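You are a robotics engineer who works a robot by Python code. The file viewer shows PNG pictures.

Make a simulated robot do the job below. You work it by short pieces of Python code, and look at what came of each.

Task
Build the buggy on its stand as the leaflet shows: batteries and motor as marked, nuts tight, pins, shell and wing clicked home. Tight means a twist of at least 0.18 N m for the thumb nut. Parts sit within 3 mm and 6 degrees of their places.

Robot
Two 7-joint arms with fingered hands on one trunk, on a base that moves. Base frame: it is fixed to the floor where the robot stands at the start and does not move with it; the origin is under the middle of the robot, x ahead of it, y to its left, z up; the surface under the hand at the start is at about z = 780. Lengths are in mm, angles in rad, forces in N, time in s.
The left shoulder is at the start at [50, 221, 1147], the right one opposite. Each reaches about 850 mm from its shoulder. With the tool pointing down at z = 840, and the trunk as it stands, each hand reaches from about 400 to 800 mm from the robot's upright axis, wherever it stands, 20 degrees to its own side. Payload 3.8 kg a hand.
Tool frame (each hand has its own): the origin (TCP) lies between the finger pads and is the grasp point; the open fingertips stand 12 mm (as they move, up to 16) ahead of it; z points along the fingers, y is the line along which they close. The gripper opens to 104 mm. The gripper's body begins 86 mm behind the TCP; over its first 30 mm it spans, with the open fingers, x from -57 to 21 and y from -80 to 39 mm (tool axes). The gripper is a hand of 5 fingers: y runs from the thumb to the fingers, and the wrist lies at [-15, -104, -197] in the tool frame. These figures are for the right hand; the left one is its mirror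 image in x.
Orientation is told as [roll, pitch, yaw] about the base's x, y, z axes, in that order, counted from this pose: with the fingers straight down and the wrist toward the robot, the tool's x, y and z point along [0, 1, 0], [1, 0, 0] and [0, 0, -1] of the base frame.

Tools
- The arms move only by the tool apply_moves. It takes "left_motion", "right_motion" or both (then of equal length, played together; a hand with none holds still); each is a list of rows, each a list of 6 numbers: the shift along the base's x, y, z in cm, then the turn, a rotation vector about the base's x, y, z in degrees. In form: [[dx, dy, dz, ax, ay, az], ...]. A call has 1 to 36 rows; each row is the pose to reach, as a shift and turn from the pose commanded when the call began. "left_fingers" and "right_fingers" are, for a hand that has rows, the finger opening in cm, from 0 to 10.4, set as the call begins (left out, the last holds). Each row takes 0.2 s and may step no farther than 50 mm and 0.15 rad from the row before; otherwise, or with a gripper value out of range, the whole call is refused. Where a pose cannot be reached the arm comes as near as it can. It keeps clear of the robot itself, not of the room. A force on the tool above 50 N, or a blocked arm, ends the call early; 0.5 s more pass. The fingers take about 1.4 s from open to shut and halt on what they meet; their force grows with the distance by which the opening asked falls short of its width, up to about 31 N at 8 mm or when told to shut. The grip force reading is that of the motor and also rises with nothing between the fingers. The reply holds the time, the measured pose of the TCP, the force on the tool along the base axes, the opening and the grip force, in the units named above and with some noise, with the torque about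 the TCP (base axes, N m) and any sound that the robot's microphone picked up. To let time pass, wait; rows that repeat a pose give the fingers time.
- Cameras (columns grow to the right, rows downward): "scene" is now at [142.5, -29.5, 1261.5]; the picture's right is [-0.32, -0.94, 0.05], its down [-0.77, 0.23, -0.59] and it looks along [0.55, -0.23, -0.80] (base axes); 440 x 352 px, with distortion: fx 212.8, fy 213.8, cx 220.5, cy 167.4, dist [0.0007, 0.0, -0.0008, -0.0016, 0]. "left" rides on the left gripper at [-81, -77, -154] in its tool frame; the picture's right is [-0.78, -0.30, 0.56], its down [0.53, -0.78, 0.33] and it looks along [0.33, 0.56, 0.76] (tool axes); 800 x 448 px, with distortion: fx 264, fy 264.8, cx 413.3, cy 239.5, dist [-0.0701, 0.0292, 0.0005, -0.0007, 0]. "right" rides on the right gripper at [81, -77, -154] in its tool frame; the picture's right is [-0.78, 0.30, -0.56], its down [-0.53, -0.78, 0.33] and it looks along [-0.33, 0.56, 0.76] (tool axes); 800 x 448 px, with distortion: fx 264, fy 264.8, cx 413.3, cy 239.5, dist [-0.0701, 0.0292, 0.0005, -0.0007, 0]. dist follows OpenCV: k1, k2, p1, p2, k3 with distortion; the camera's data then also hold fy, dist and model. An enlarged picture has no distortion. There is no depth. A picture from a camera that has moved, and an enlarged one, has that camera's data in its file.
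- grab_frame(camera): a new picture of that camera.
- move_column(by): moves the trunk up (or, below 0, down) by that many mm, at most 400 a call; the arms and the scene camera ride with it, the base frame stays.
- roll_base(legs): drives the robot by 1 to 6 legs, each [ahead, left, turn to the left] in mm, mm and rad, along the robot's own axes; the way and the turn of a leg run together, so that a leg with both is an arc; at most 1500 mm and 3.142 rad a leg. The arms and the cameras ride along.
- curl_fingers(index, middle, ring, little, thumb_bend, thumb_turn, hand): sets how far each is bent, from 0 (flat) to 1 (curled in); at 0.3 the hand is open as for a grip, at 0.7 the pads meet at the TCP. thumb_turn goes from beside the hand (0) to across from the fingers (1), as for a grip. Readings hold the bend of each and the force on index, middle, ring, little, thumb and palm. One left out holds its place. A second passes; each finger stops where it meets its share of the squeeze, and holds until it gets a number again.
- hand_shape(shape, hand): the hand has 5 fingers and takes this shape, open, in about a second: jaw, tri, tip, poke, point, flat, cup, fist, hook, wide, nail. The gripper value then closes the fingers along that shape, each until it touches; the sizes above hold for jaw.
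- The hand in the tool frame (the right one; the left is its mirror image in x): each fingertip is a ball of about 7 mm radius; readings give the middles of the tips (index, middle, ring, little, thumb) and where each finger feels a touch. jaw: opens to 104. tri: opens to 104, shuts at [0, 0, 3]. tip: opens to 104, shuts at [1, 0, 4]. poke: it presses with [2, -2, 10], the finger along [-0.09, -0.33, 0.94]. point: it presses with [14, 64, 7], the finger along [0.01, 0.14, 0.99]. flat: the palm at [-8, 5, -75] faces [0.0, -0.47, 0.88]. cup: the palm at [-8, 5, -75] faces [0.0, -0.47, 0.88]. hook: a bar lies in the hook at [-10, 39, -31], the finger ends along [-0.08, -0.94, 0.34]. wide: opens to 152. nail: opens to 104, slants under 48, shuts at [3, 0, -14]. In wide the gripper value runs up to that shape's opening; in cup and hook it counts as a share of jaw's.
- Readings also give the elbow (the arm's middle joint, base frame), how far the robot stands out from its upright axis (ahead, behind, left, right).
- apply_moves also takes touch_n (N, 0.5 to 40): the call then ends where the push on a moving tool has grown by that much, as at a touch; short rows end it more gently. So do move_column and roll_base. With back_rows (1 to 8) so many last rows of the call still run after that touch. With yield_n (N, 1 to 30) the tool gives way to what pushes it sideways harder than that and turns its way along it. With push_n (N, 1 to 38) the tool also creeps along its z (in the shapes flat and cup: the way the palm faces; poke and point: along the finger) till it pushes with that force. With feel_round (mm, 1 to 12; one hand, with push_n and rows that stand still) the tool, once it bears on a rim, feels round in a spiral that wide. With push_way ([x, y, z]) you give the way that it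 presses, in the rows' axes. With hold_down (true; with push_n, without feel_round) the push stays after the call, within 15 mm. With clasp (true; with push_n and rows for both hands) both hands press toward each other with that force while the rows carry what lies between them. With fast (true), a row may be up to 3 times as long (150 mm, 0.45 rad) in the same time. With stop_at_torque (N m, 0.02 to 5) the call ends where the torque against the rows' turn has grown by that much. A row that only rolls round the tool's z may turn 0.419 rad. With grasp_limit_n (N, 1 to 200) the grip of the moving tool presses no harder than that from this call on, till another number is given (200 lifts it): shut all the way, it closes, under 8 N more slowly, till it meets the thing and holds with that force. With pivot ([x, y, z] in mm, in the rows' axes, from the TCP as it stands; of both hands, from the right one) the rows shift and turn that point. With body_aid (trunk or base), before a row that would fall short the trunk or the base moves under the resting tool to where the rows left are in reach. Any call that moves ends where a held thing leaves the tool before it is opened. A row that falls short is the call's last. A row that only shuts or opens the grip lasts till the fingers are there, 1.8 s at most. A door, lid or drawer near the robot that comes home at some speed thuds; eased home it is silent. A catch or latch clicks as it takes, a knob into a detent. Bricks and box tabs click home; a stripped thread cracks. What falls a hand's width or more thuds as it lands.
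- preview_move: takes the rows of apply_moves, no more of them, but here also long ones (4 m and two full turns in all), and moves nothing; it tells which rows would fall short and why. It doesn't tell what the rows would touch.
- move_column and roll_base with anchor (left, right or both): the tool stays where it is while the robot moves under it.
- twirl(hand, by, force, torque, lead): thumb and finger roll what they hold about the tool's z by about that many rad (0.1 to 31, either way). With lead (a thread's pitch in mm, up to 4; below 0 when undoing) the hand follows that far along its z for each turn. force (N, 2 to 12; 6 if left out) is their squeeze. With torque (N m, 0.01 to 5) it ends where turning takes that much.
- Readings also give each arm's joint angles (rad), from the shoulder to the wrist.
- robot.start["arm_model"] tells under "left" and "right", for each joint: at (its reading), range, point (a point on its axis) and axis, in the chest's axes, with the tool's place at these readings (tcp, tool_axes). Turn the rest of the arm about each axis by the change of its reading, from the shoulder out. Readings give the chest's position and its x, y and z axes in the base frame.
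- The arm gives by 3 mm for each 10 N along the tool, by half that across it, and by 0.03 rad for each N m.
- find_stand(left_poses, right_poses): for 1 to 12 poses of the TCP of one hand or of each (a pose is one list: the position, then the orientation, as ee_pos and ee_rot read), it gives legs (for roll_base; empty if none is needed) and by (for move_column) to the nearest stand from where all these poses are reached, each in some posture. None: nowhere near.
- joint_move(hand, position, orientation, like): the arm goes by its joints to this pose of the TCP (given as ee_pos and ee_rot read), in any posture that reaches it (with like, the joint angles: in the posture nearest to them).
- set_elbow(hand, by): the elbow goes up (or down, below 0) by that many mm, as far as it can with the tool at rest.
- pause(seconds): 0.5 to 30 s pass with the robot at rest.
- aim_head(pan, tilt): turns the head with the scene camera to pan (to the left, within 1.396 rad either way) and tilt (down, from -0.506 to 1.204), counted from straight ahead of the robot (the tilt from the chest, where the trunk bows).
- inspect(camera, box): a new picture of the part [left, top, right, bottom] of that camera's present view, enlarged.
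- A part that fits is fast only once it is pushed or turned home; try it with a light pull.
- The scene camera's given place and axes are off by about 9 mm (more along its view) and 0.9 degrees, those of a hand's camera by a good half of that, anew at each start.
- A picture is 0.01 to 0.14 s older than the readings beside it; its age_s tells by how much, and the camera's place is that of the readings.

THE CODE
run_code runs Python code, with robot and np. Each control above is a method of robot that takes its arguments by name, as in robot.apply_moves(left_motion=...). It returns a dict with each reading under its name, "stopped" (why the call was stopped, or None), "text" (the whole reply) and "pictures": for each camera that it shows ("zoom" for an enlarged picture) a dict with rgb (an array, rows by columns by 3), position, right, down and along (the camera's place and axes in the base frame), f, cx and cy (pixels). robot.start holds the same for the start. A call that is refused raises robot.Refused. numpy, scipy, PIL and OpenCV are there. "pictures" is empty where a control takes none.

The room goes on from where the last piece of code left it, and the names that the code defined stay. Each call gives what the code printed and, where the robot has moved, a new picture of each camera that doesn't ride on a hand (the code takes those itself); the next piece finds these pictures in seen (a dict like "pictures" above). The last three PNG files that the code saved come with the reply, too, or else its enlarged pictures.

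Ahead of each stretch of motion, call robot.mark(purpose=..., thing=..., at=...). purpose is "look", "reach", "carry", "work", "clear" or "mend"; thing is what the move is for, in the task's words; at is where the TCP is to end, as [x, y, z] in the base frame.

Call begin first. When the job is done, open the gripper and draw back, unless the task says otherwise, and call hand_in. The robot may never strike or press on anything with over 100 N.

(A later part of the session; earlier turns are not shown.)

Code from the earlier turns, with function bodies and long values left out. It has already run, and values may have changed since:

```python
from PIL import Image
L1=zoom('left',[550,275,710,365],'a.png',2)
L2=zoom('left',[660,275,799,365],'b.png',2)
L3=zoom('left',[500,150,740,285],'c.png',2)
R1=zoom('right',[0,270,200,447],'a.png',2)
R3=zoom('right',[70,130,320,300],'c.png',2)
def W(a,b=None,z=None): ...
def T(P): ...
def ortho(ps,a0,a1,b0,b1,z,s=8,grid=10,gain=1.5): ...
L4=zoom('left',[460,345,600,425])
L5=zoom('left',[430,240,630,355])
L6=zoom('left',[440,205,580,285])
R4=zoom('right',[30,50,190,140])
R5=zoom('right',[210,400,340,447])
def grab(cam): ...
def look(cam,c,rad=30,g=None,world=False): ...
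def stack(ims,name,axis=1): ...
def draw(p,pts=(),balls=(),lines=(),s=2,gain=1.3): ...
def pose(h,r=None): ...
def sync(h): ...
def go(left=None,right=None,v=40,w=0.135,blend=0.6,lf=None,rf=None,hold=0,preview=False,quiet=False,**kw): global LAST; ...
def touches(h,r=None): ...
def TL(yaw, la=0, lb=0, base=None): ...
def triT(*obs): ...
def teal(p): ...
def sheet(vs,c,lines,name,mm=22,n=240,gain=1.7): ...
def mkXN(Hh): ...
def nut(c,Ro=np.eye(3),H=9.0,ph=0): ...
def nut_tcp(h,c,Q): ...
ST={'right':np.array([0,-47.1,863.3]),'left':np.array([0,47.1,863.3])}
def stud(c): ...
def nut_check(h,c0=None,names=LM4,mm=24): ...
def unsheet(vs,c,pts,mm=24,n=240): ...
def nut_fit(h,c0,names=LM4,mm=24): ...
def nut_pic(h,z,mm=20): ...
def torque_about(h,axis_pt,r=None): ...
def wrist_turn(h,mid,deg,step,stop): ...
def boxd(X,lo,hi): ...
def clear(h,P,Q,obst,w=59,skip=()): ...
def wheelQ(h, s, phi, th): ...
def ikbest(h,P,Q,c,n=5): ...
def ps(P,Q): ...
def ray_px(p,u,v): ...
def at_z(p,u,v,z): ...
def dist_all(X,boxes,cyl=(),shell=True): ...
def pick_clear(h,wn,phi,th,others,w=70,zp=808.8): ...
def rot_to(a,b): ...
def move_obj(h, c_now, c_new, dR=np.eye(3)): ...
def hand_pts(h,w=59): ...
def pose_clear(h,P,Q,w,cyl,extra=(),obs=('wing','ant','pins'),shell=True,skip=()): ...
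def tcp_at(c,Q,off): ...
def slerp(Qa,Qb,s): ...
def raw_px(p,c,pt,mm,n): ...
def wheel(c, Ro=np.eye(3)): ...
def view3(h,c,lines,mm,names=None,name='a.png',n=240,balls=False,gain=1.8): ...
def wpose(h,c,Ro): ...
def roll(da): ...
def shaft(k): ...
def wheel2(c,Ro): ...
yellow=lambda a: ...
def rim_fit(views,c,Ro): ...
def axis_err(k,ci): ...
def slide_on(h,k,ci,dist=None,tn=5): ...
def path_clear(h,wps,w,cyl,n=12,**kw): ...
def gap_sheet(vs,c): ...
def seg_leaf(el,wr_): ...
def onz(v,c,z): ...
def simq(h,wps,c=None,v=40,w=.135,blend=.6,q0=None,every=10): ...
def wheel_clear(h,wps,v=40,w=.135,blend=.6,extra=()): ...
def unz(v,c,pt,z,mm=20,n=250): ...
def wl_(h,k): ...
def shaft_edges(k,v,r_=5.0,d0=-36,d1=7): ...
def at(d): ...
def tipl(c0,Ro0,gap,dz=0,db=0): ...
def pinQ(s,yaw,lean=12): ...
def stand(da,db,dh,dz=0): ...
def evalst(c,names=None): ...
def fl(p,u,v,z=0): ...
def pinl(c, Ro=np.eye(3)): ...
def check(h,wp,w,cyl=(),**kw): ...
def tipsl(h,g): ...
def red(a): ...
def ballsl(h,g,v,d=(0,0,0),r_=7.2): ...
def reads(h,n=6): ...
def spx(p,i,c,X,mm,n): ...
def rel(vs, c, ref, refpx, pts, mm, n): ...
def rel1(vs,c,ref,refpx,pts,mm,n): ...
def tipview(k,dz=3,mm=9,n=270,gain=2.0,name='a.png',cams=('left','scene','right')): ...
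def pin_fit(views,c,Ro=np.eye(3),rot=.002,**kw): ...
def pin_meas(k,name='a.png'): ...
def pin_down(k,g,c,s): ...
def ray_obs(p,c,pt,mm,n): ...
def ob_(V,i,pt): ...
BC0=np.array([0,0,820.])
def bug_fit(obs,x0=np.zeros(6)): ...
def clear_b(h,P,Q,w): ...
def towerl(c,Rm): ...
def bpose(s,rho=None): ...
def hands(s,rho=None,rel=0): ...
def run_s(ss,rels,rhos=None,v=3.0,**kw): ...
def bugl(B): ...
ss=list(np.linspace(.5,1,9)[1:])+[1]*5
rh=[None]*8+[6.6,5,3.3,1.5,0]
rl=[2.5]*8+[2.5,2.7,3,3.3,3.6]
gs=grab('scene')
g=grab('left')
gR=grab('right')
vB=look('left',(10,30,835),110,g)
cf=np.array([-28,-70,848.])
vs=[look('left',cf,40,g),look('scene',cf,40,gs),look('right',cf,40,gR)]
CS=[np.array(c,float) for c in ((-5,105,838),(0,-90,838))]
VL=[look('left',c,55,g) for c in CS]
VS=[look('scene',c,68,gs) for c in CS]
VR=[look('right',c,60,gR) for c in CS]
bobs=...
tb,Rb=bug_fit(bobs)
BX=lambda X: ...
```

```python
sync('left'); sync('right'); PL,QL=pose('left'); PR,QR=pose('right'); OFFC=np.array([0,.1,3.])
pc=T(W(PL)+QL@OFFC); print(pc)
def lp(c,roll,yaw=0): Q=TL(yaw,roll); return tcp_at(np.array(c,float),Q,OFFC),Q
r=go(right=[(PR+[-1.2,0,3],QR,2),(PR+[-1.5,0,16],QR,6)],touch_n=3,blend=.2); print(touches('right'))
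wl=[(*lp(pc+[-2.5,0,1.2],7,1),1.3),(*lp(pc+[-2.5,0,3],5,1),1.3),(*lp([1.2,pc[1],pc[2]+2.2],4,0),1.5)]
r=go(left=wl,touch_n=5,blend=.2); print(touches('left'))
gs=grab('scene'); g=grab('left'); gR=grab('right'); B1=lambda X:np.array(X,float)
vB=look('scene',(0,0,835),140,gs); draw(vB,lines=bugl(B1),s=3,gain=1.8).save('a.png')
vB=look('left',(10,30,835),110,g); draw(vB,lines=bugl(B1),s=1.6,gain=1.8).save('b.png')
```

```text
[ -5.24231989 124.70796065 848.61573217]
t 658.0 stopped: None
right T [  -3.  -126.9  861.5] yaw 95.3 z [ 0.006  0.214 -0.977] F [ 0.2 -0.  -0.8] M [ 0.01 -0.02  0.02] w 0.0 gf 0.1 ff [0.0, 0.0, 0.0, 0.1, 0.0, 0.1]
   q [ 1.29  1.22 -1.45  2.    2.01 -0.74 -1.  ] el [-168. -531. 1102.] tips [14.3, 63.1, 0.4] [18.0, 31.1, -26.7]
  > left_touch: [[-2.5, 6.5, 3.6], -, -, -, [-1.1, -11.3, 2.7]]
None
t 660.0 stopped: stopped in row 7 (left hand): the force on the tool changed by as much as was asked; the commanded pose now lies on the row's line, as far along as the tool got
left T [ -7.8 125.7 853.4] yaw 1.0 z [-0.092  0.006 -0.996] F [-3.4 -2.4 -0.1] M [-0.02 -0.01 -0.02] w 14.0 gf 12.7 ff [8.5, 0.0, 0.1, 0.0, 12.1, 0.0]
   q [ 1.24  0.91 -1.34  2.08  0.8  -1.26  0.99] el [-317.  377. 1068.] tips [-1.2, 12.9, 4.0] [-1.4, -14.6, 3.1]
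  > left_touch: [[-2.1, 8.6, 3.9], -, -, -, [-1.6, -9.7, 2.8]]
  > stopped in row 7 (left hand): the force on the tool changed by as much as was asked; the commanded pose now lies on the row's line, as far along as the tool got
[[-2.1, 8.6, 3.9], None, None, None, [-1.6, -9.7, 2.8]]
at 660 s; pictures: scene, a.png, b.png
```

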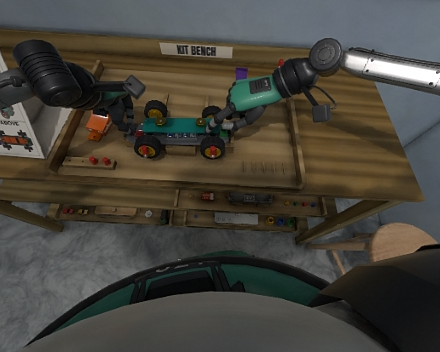

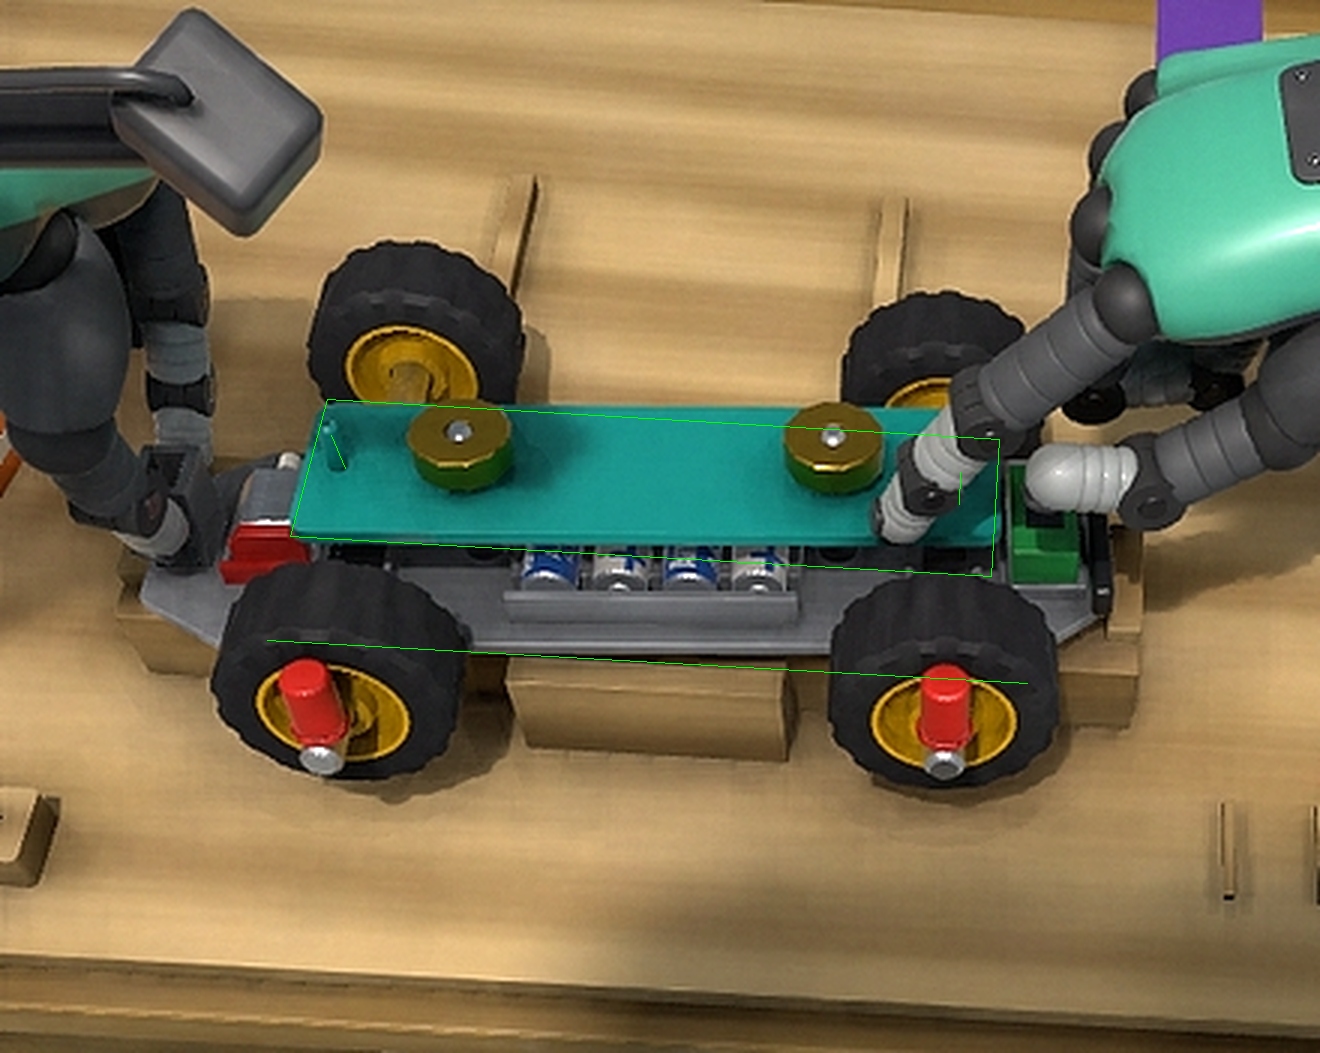

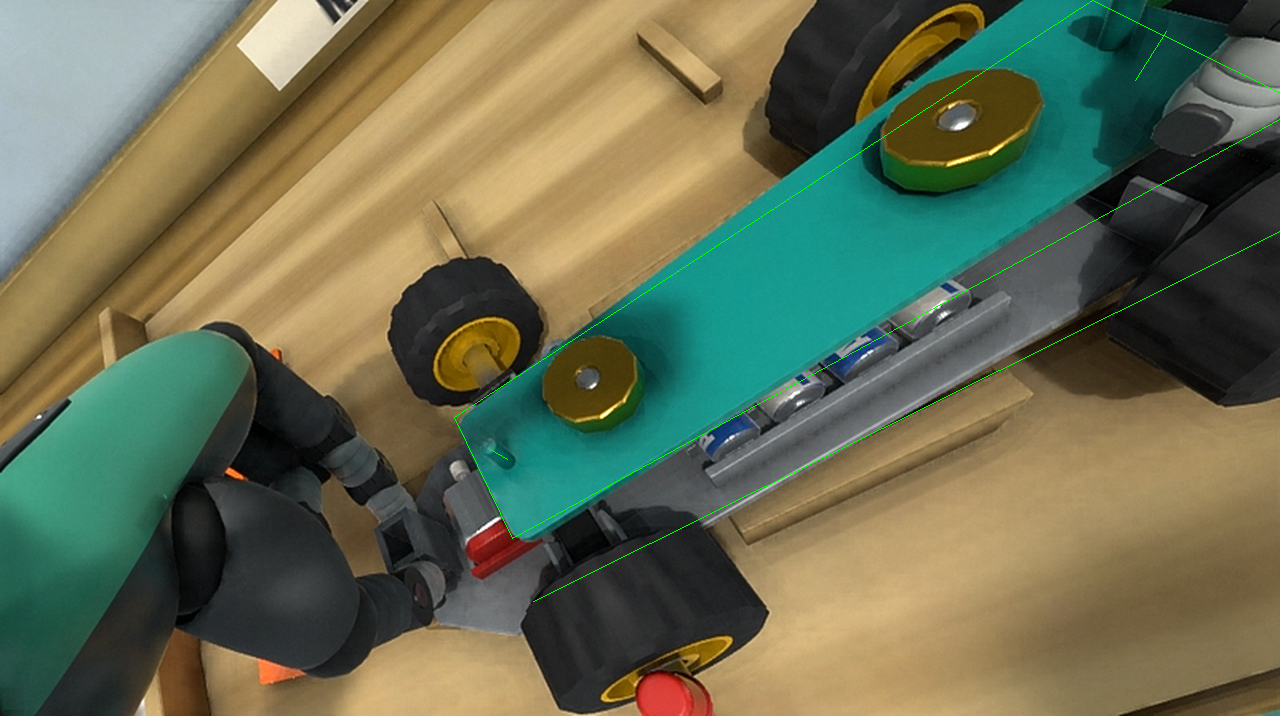

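```python
PL,QL=pose('left'); pc=T(W(PL)+QL@OFFC); print(pc)
wl=[(*lp(pc+[-3,-1.8,1.5],4,1),1.5),(*lp(pc+[-3.5,-2,8],2,1),2)]
r=go(left=wl,touch_n=7,blend=.2,hold=2); print(touches('left'))
gs=grab('scene'); g=grab('left'); gR=grab('right')
vB=look('scene',(0,0,835),140,gs); draw(vB,lines=bugl(B1),s=3,gain=1.8).save('a.png')
vB=look('left',(10,30,835),110,g); draw(vB,lines=bugl(B1),s=1.6,gain=1.8).save('b.png')
```

```text
[ -7.94195979 125.67379851 850.40359561]
t 661.7 stopped: stopped in row 6 (left hand): the force on the tool changed by as much as was asked; the commanded pose now lies on the row's line, as far along as the tool got
left T [ -9.5 124.1 854.2] yaw 1.1 z [-0.051 -0.004 -0.999] F [-1.4  0.7 -2.2] M [0.02 0.01 0.02] w 15.2 gf 11.8 ff [9.7, 0.0, 0.1, 0.0, 10.3, 0.1]
   q [ 1.22  0.94 -1.34  2.12  0.74 -1.23  1.02] el [-325.  381. 1065.] tips [-0.8, 15.4, 3.9] [-0.2, -13.5, 2.0]
  > left_touch: [[-0.6, 11.7, 4.0], -, -, -, [0.4, -8.1, 3.1]]
  > stopped in row 6 (left hand): the force on the tool changed by as much as was asked; the commanded pose now lies on the row's line, as far along as the tool got
[[-0.6, 11.7, 4.0], None, None, None, [0.4, -8.1, 3.1]]
at 662 s; pictures: scene, a.png, b.png
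```

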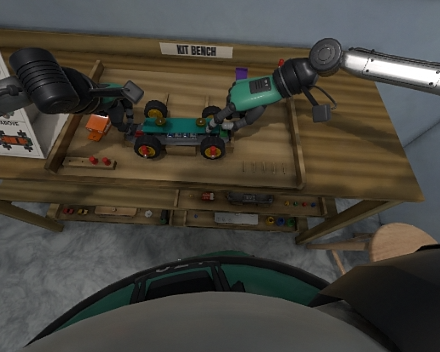

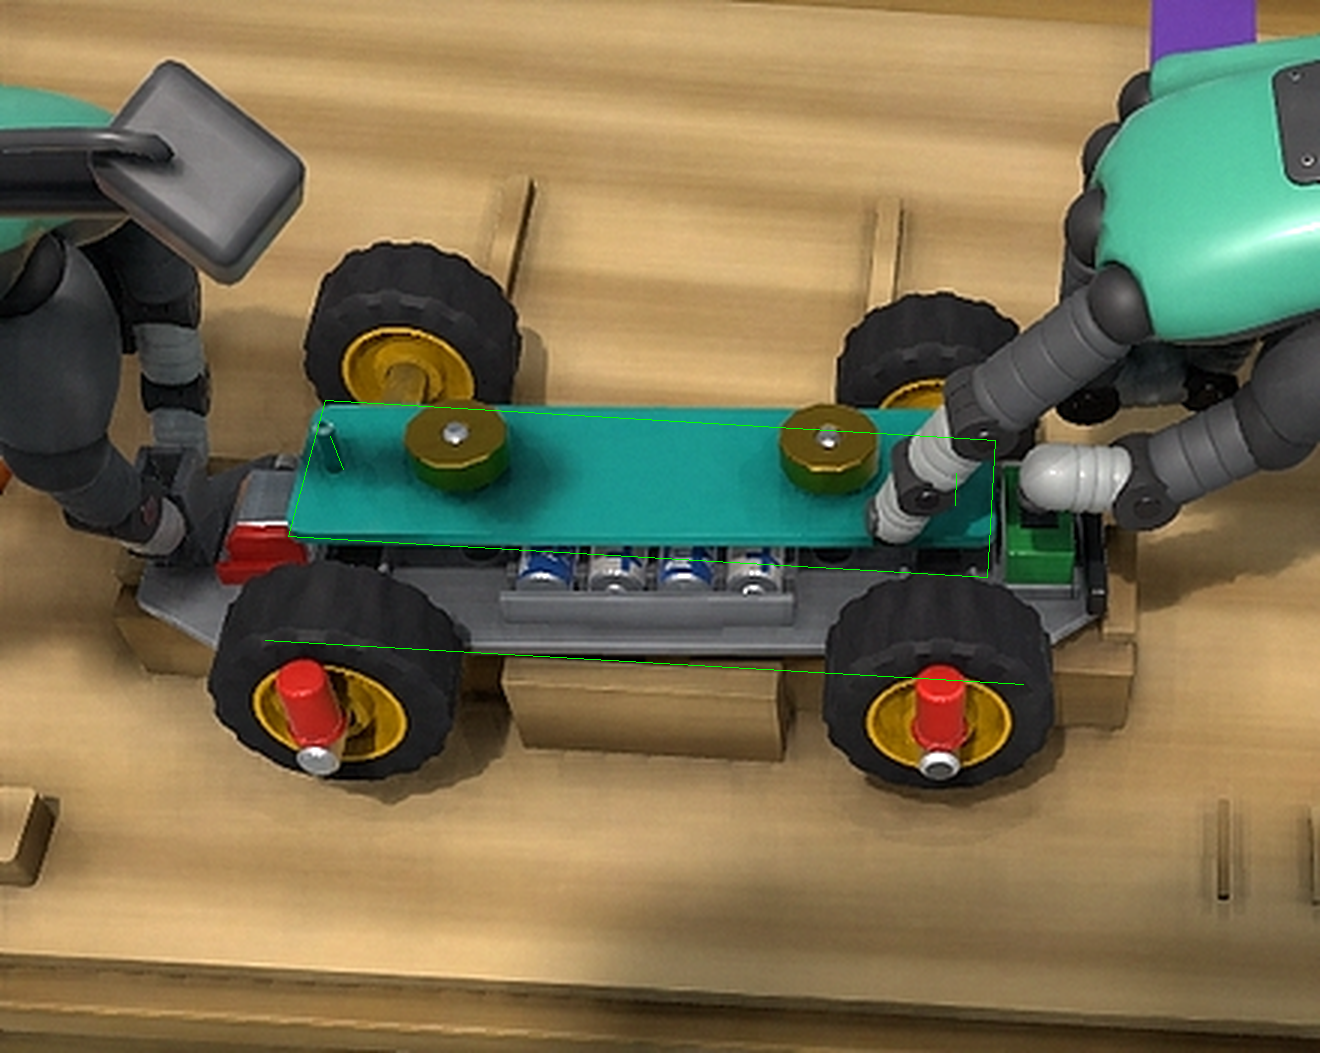

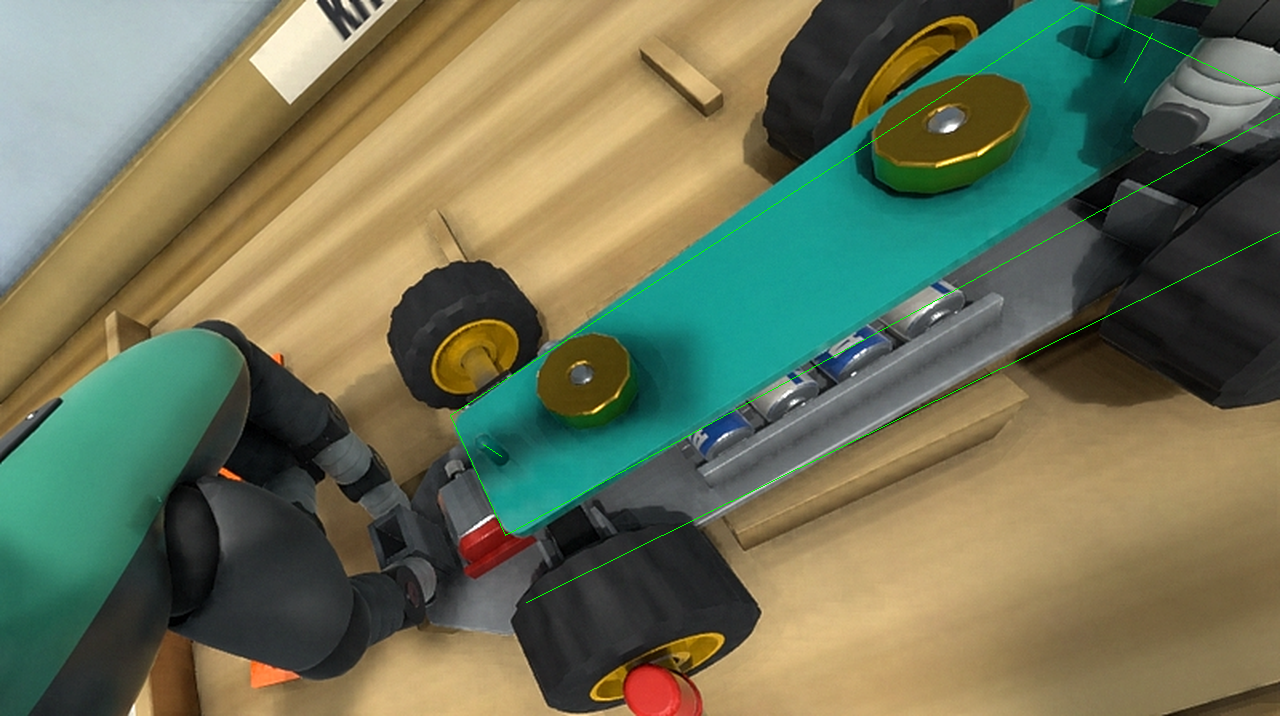

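```python
PL,QL=pose('left')
r=go(left=[(PL+[0,0,7],QL,1.6)],touch_n=9,blend=.2,hold=2,grasp_limit_n=16); print(touches('left'))
gs=grab('scene'); g=grab('left'); gR=grab('right')
vB=look('scene',(0,0,835),140,gs); draw(vB,lines=bugl(B1),s=3,gain=1.8).save('a.png')
vB=look('left',(10,30,835),110,g); draw(vB,lines=bugl(B1),s=1.6,gain=1.8).save('b.png')
```

```text
t 663.5 stopped: stopped in row 6 (left hand): the force on the tool changed by as much as was asked; the commanded pose now lies on the row's line, as far along as the tool got
left T [ -9.8 123.7 854.5] yaw 1.1 z [-0.039 -0.004 -0.999] F [-0.2  1.8 -4.5] M [0.   0.02 0.05] w 12.3 gf 16.0 ff [14.4, 0.0, 0.0, 0.0, 13.2, 0.0]
   q [ 1.22  0.94 -1.34  2.13  0.73 -1.23  1.03] el [-327.  381. 1063.] tips [0.4, 14.3, 3.1] [-0.2, -13.5, 2.0]
  > left_touch: [[-1.5, 9.4, 3.8], -, -, -, [-0.2, -8.3, 3.6]]
  > stopped in row 6 (left hand): the force on the tool changed by as much as was asked; the commanded pose now lies on the row's line, as far along as the tool got
[[-1.5, 9.4, 3.8], None, None, None, [-0.2, -8.3, 3.6]]
at 663 s; pictures: scene, a.png, b.png
```

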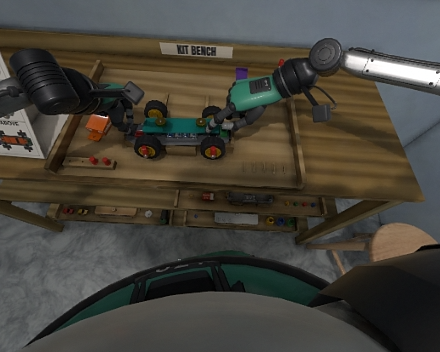

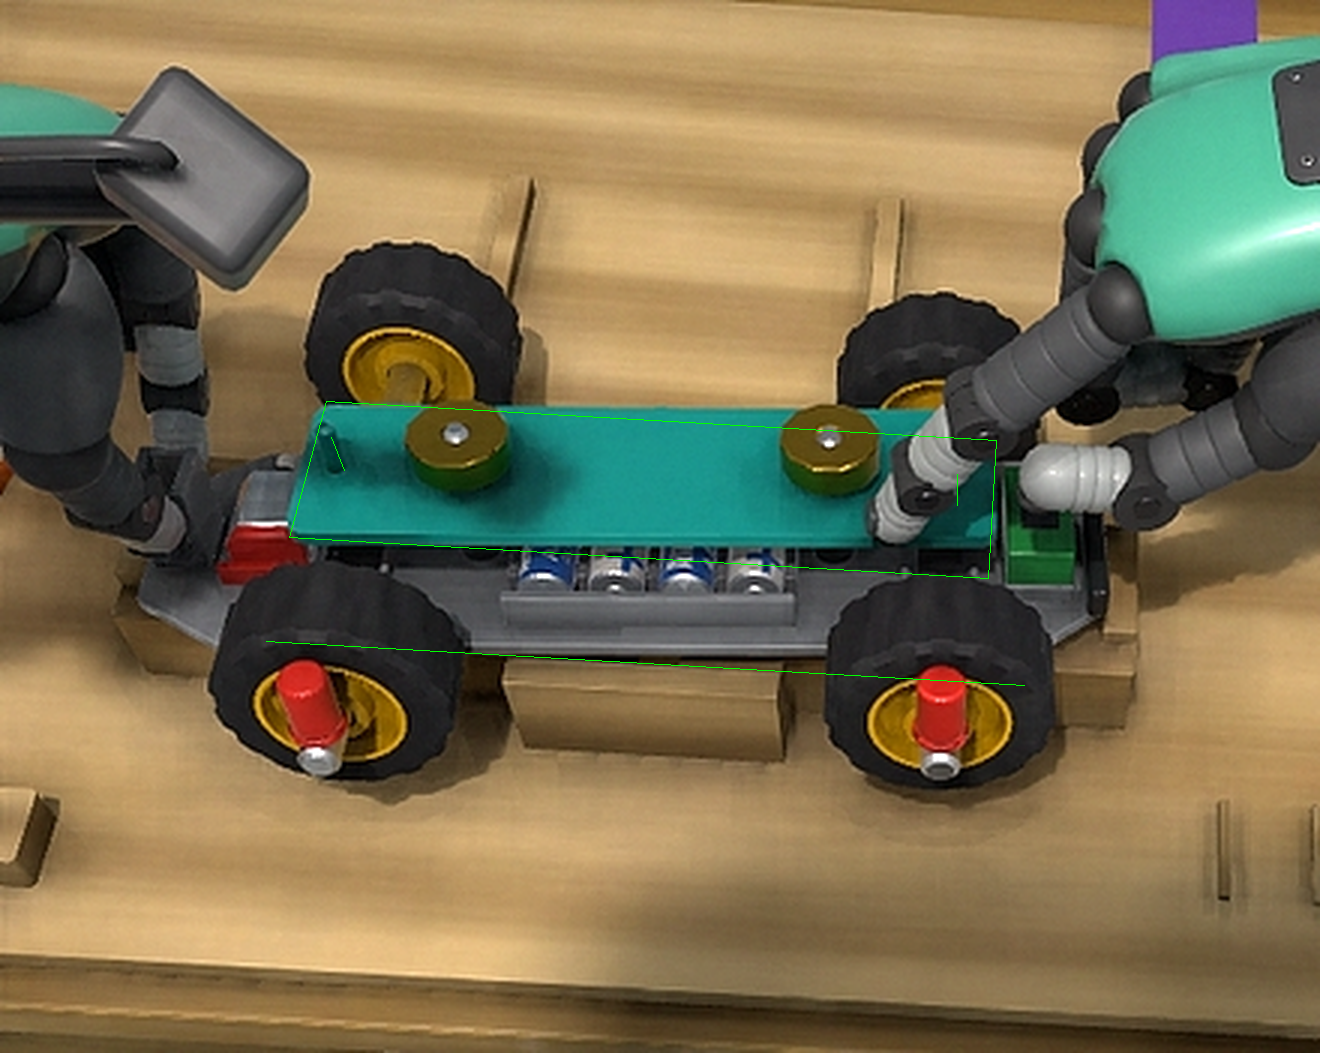

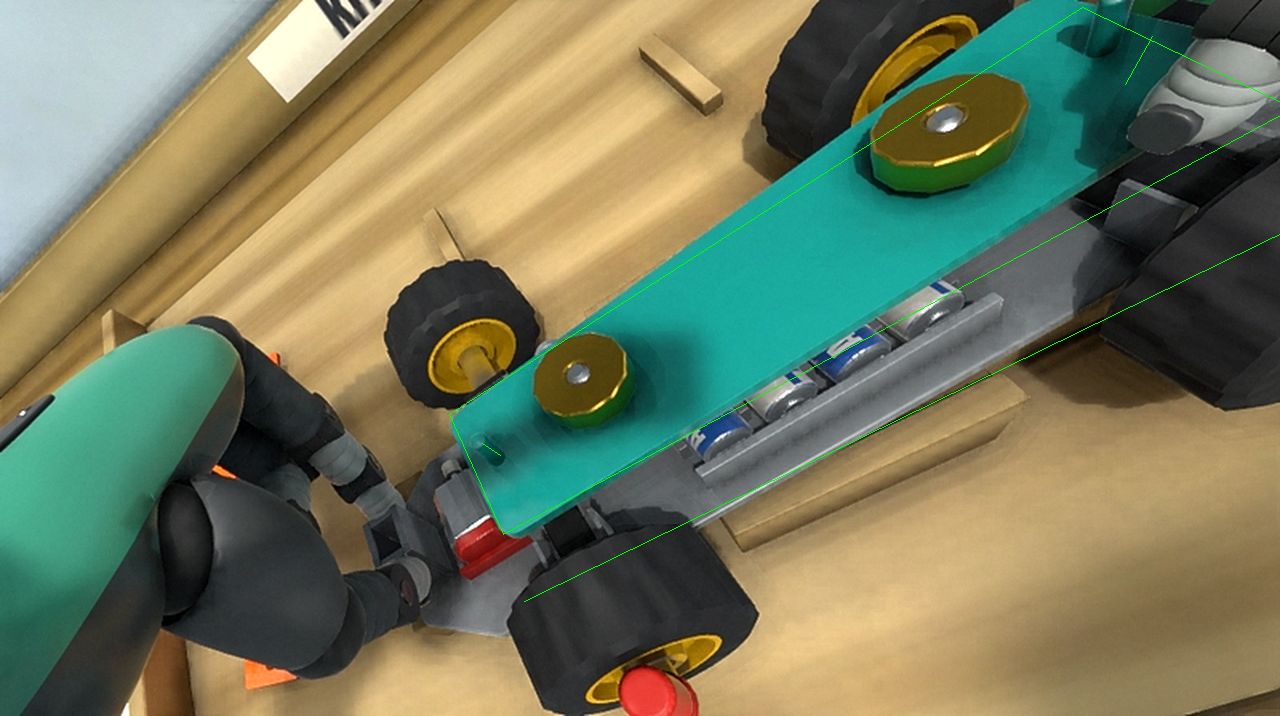

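```python
def big(cam,c,mm,g,n=270,gain=2.4):
    v=look(cam,c,mm*1.15,g); return sheet([v],np.array(c,float),[],None,mm,n,gain) if v else np.zeros((2*n,2*n,3),np.uint8)
row1=[big('right',(0,-121,826),30,gR),big('scene',(-12,-121,826),22,gs),big('scene',(15,-121,826),22,gs)]
row2=[big('scene',(-15,134,826),22,gs),big('left',(-10,130,826),24,g),big('left',(20,120,824),24,g)]
Image.fromarray(np.vstack([np.hstack(row1),np.hstack(row2)])).save('a.png')
row1=[big('scene',(-38,30,826),22,gs),big('scene',(-38,-30,826),22,gs),big('right',(-38,0,826),34,gR)]
row2=[big('left',(-38,30,826),22,g),big('left',(-38,-30,826),22,g),big('left',(36,50,826),30,g)]
Image.fromarray(np.vstack([np.hstack(row1),np.hstack(row2)])).save('b.png')
```

```text
at 663 s; pictures: a.png, b.png
```

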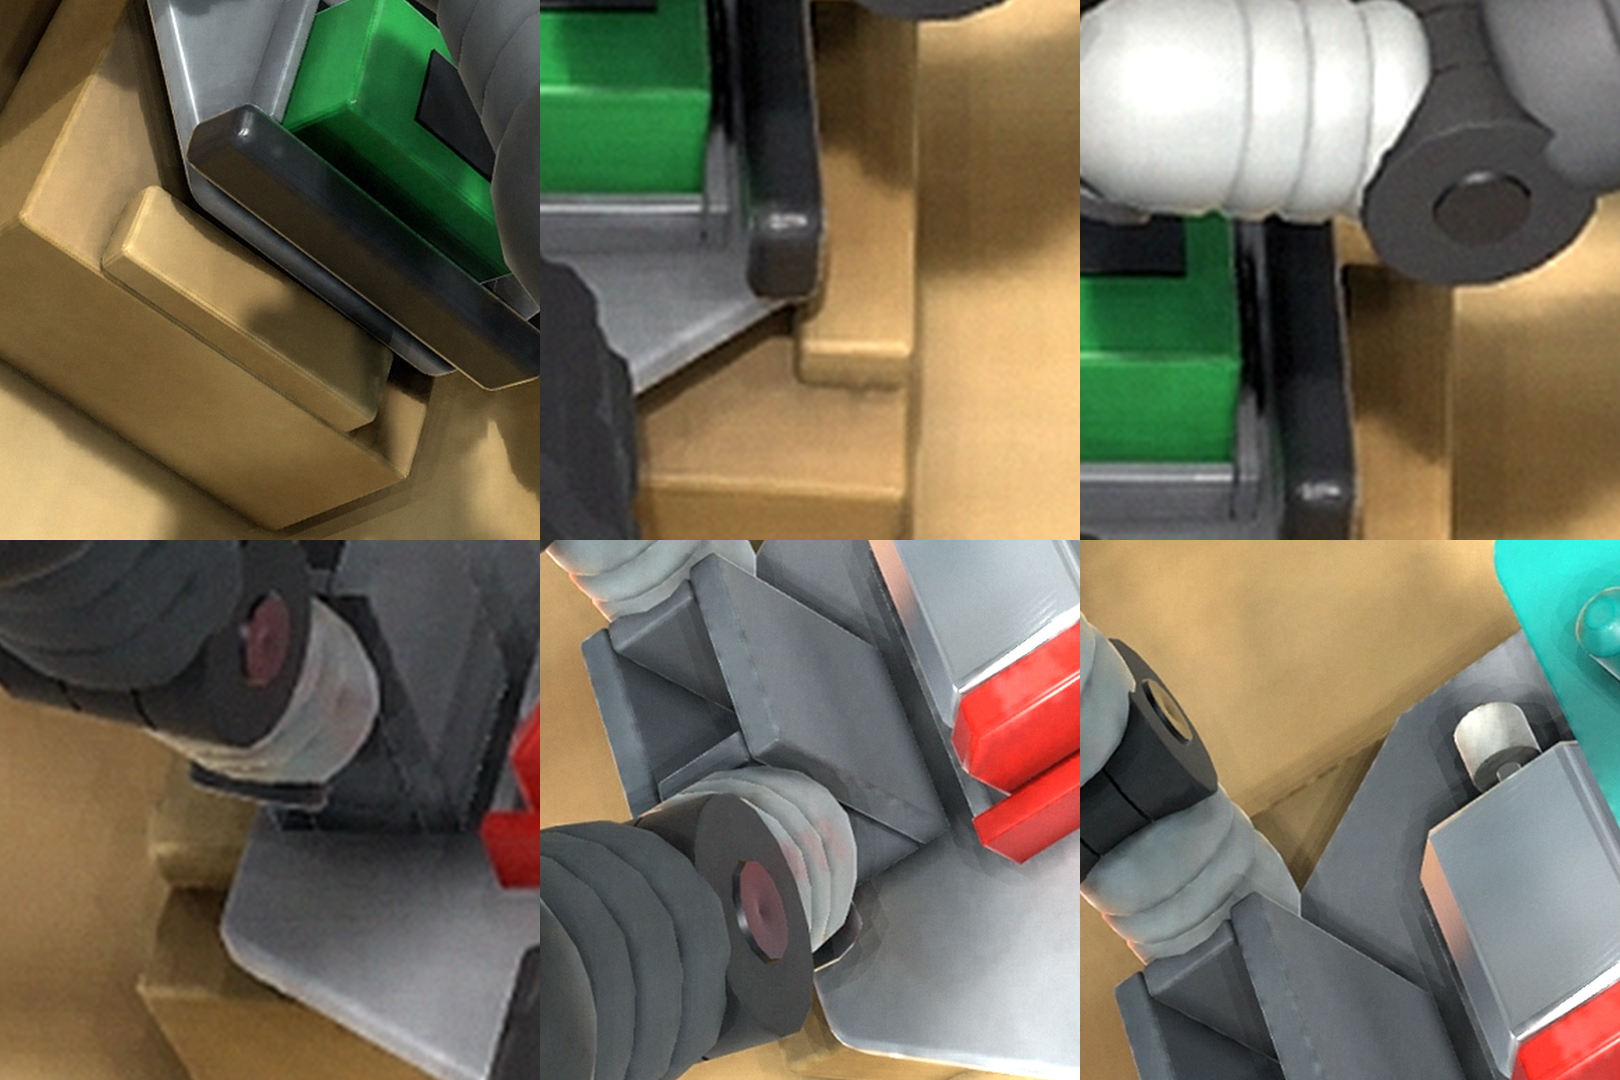

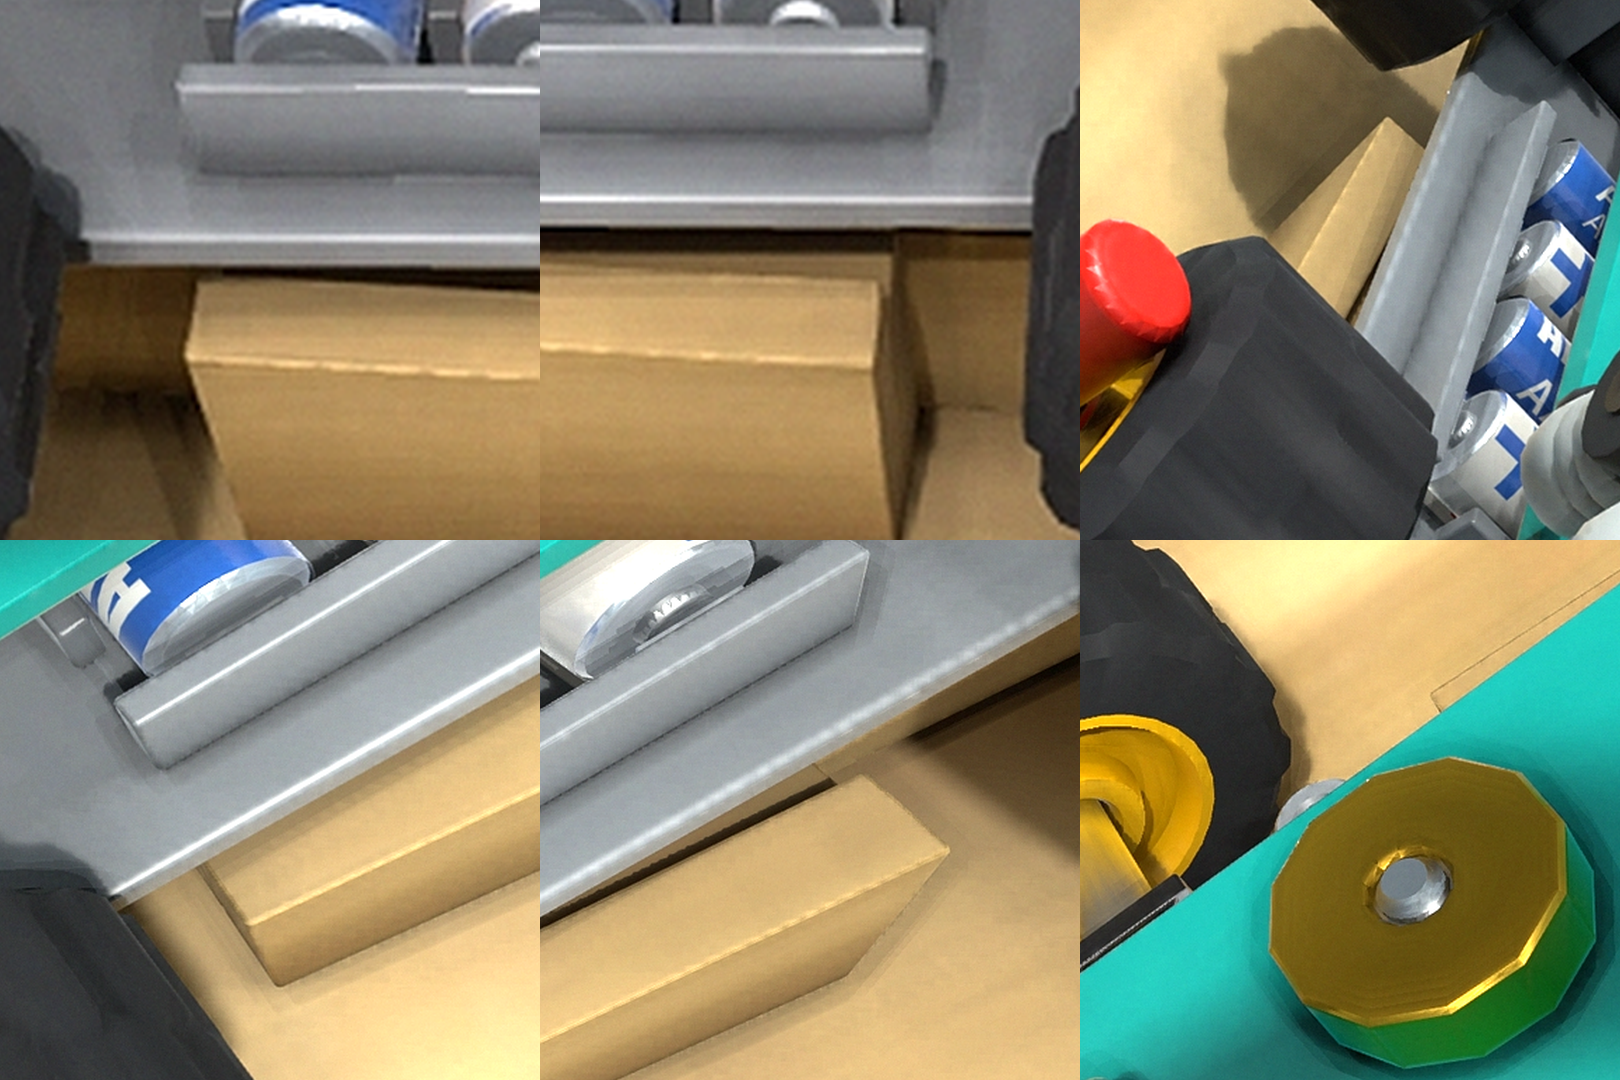

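```python
PL,QL=pose('left')
r=go(left=[(PL+[-7,-.5,1],QL,1.2)],touch_n=9,blend=.2,hold=1); print(touches('left'))
gs=grab('scene'); g=grab('left'); gR=grab('right')
vB=look('scene',(0,0,835),140,gs); draw(vB,lines=bugl(B1),s=3,gain=1.8).save('a.png')
stack([big('right',(0,-121,826),30,gR),big('scene',(-12,-121,826),22,gs),big('scene',(-15,134,826),22,gs)],'b.png',1)
```

```text
t 665.3 stopped: None
left T [-12.  124.  854.6] yaw 1.1 z [-0.039 -0.006 -0.999] F [ 7.6  0.6 -6.1] M [ 0.04 -0.05  0.05] w 12.1 gf 15.8 ff [17.5, 0.0, 0.0, 0.0, 9.1, 0.0]
   q [ 1.21  0.95 -1.34  2.14  0.72 -1.23  1.04] el [-331.  384. 1065.] tips [0.4, 16.8, 5.4] [0.2, -11.7, 1.6]
  > left_touch: [[0.2, 12.7, 5.5], -, -, -, [0.2, -5.7, 2.0]]
[[0.2, 12.7, 5.5], None, None, None, [0.2, -5.7, 2.0]]
at 665 s; pictures: scene, a.png, b.png
```

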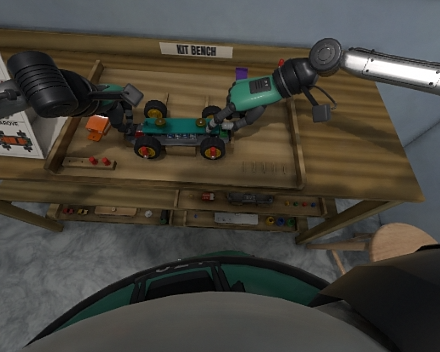

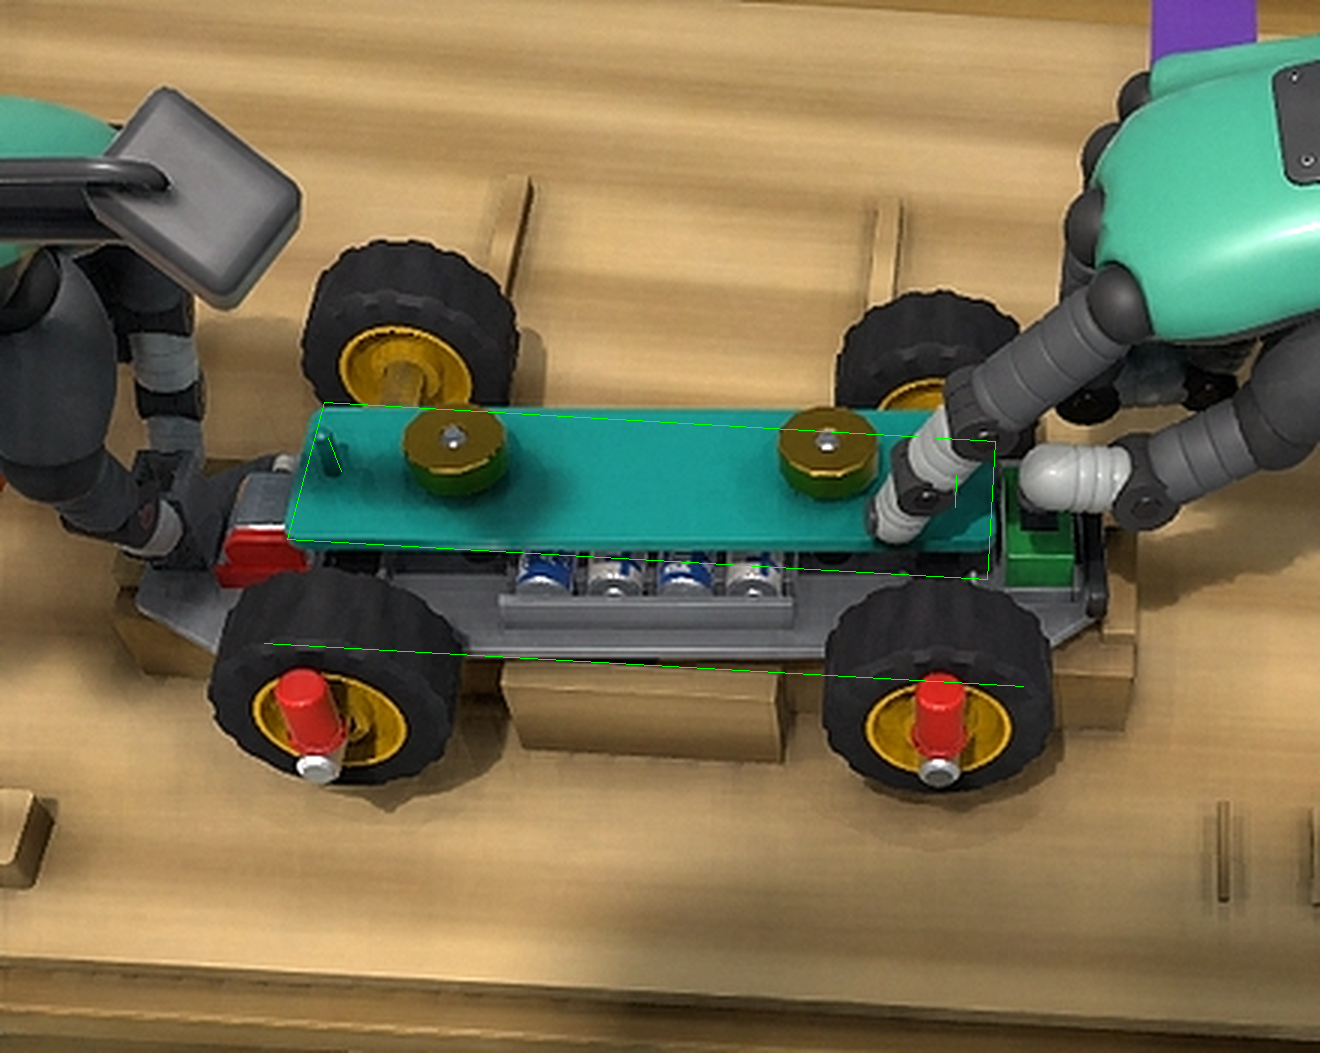

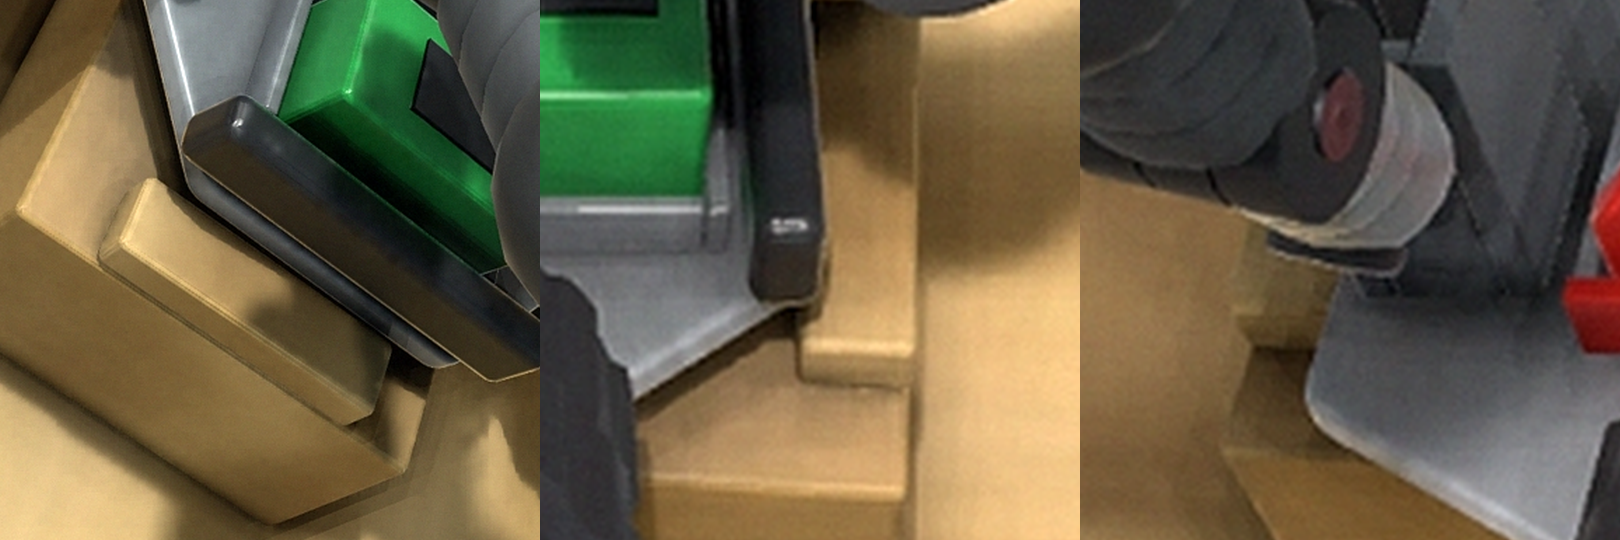

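```python
cb=np.array([0,-118,833.]); vs=[look('right',cb,42,gR),look('scene',cb,42,gs),look('left',cb,42,g)]; vs=[v for v in vs if v]; print(len(vs))
sheet(vs,cb,[],'a.png',38,400 if len(vs)==2 else 280,2.8)
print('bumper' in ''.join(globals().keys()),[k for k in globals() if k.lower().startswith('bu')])
ortho([R1,R3,R4,R5],-40,40,-140,-90,838,10).save('b.png')
```

```text
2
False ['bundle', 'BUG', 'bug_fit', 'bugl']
at 665 s; pictures: a.png, b.png
```

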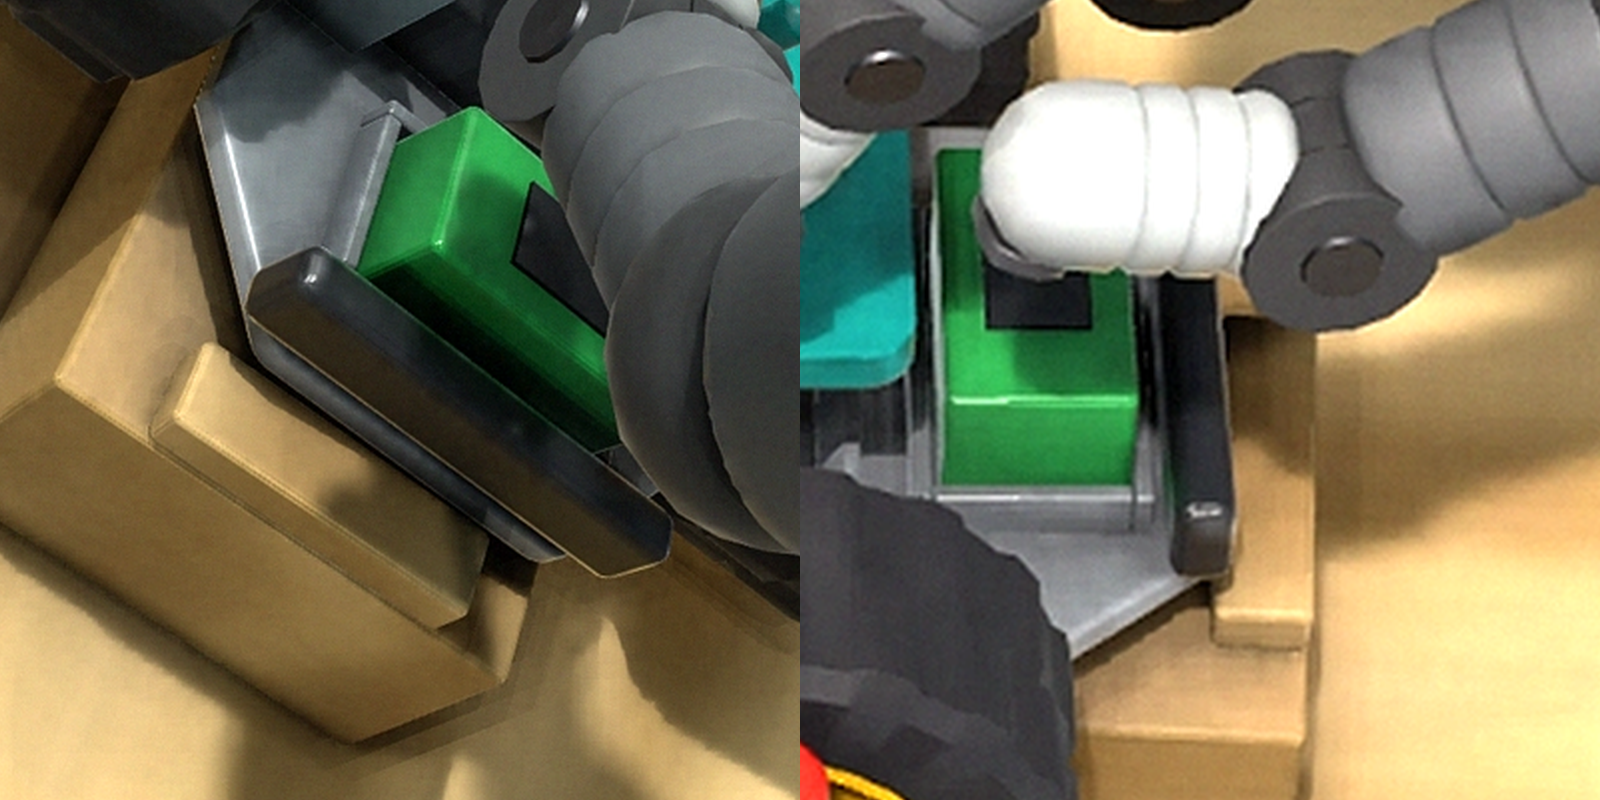

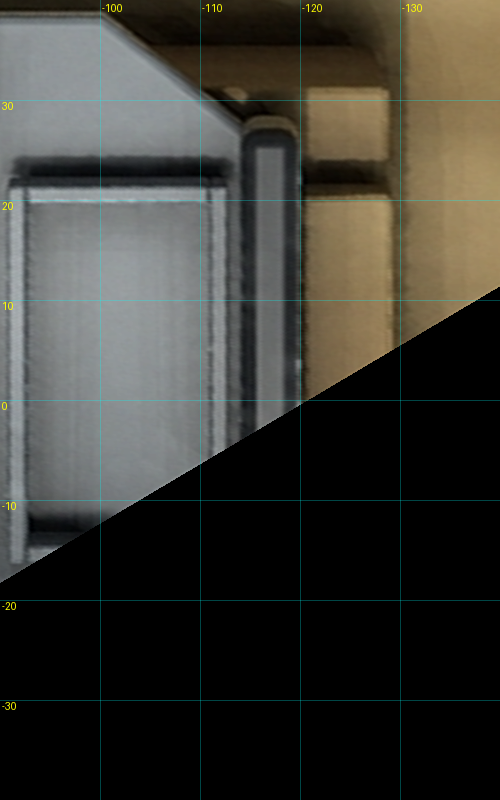

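```python
stop=unsheet(vs,cb,[(176,414),(1306,614)],38,400)
stop=unz(vs[1],cb,(1306,614),826.3,38,400); print('stop',stop)
rp=[(176,414),(1306,614)]
for n,pts in dict(bump_top_near=[(313,262),(1203,506)],bump_bot_near=[(250,292),(1201,572)],recv=[(438,246),(1133,398)],nose_top=[(252,335),(1228,577)],stop_in=[(209,345),(1216,612)]).items():
    print(n,end=' '); rel(vs,cb,stop,rp,pts,38,400)
```

```text
[ -18.06 -128.74  825.85] res px [[-5.8, 0.2], [-1.6, -5.3]]
stop [ -18.97584508 -128.86531569  826.3       ]
bump_top_near [ -18.59 -117.94  841.86] res px [[0.8, 0.0], [0.2, 0.8]]
bump_bot_near [ -19.87 -118.41  833.37] res px [[-0.0, 0.0], [-0.0, -0.0]]
recv [  -9.37 -110.95  845.53] res px [[-0.8, -0.0], [-0.2, -0.8]]
nose_top [ -17.74 -120.9   830.94] res px [[-7.6, 0.1], [-2.0, -7.1]]
stop_in [ -18.67 -120.36  825.55] res px [[-1.4, 0.0], [-0.4, -1.3]]
at 665 s; pictures: none, as the robot has not moved
```

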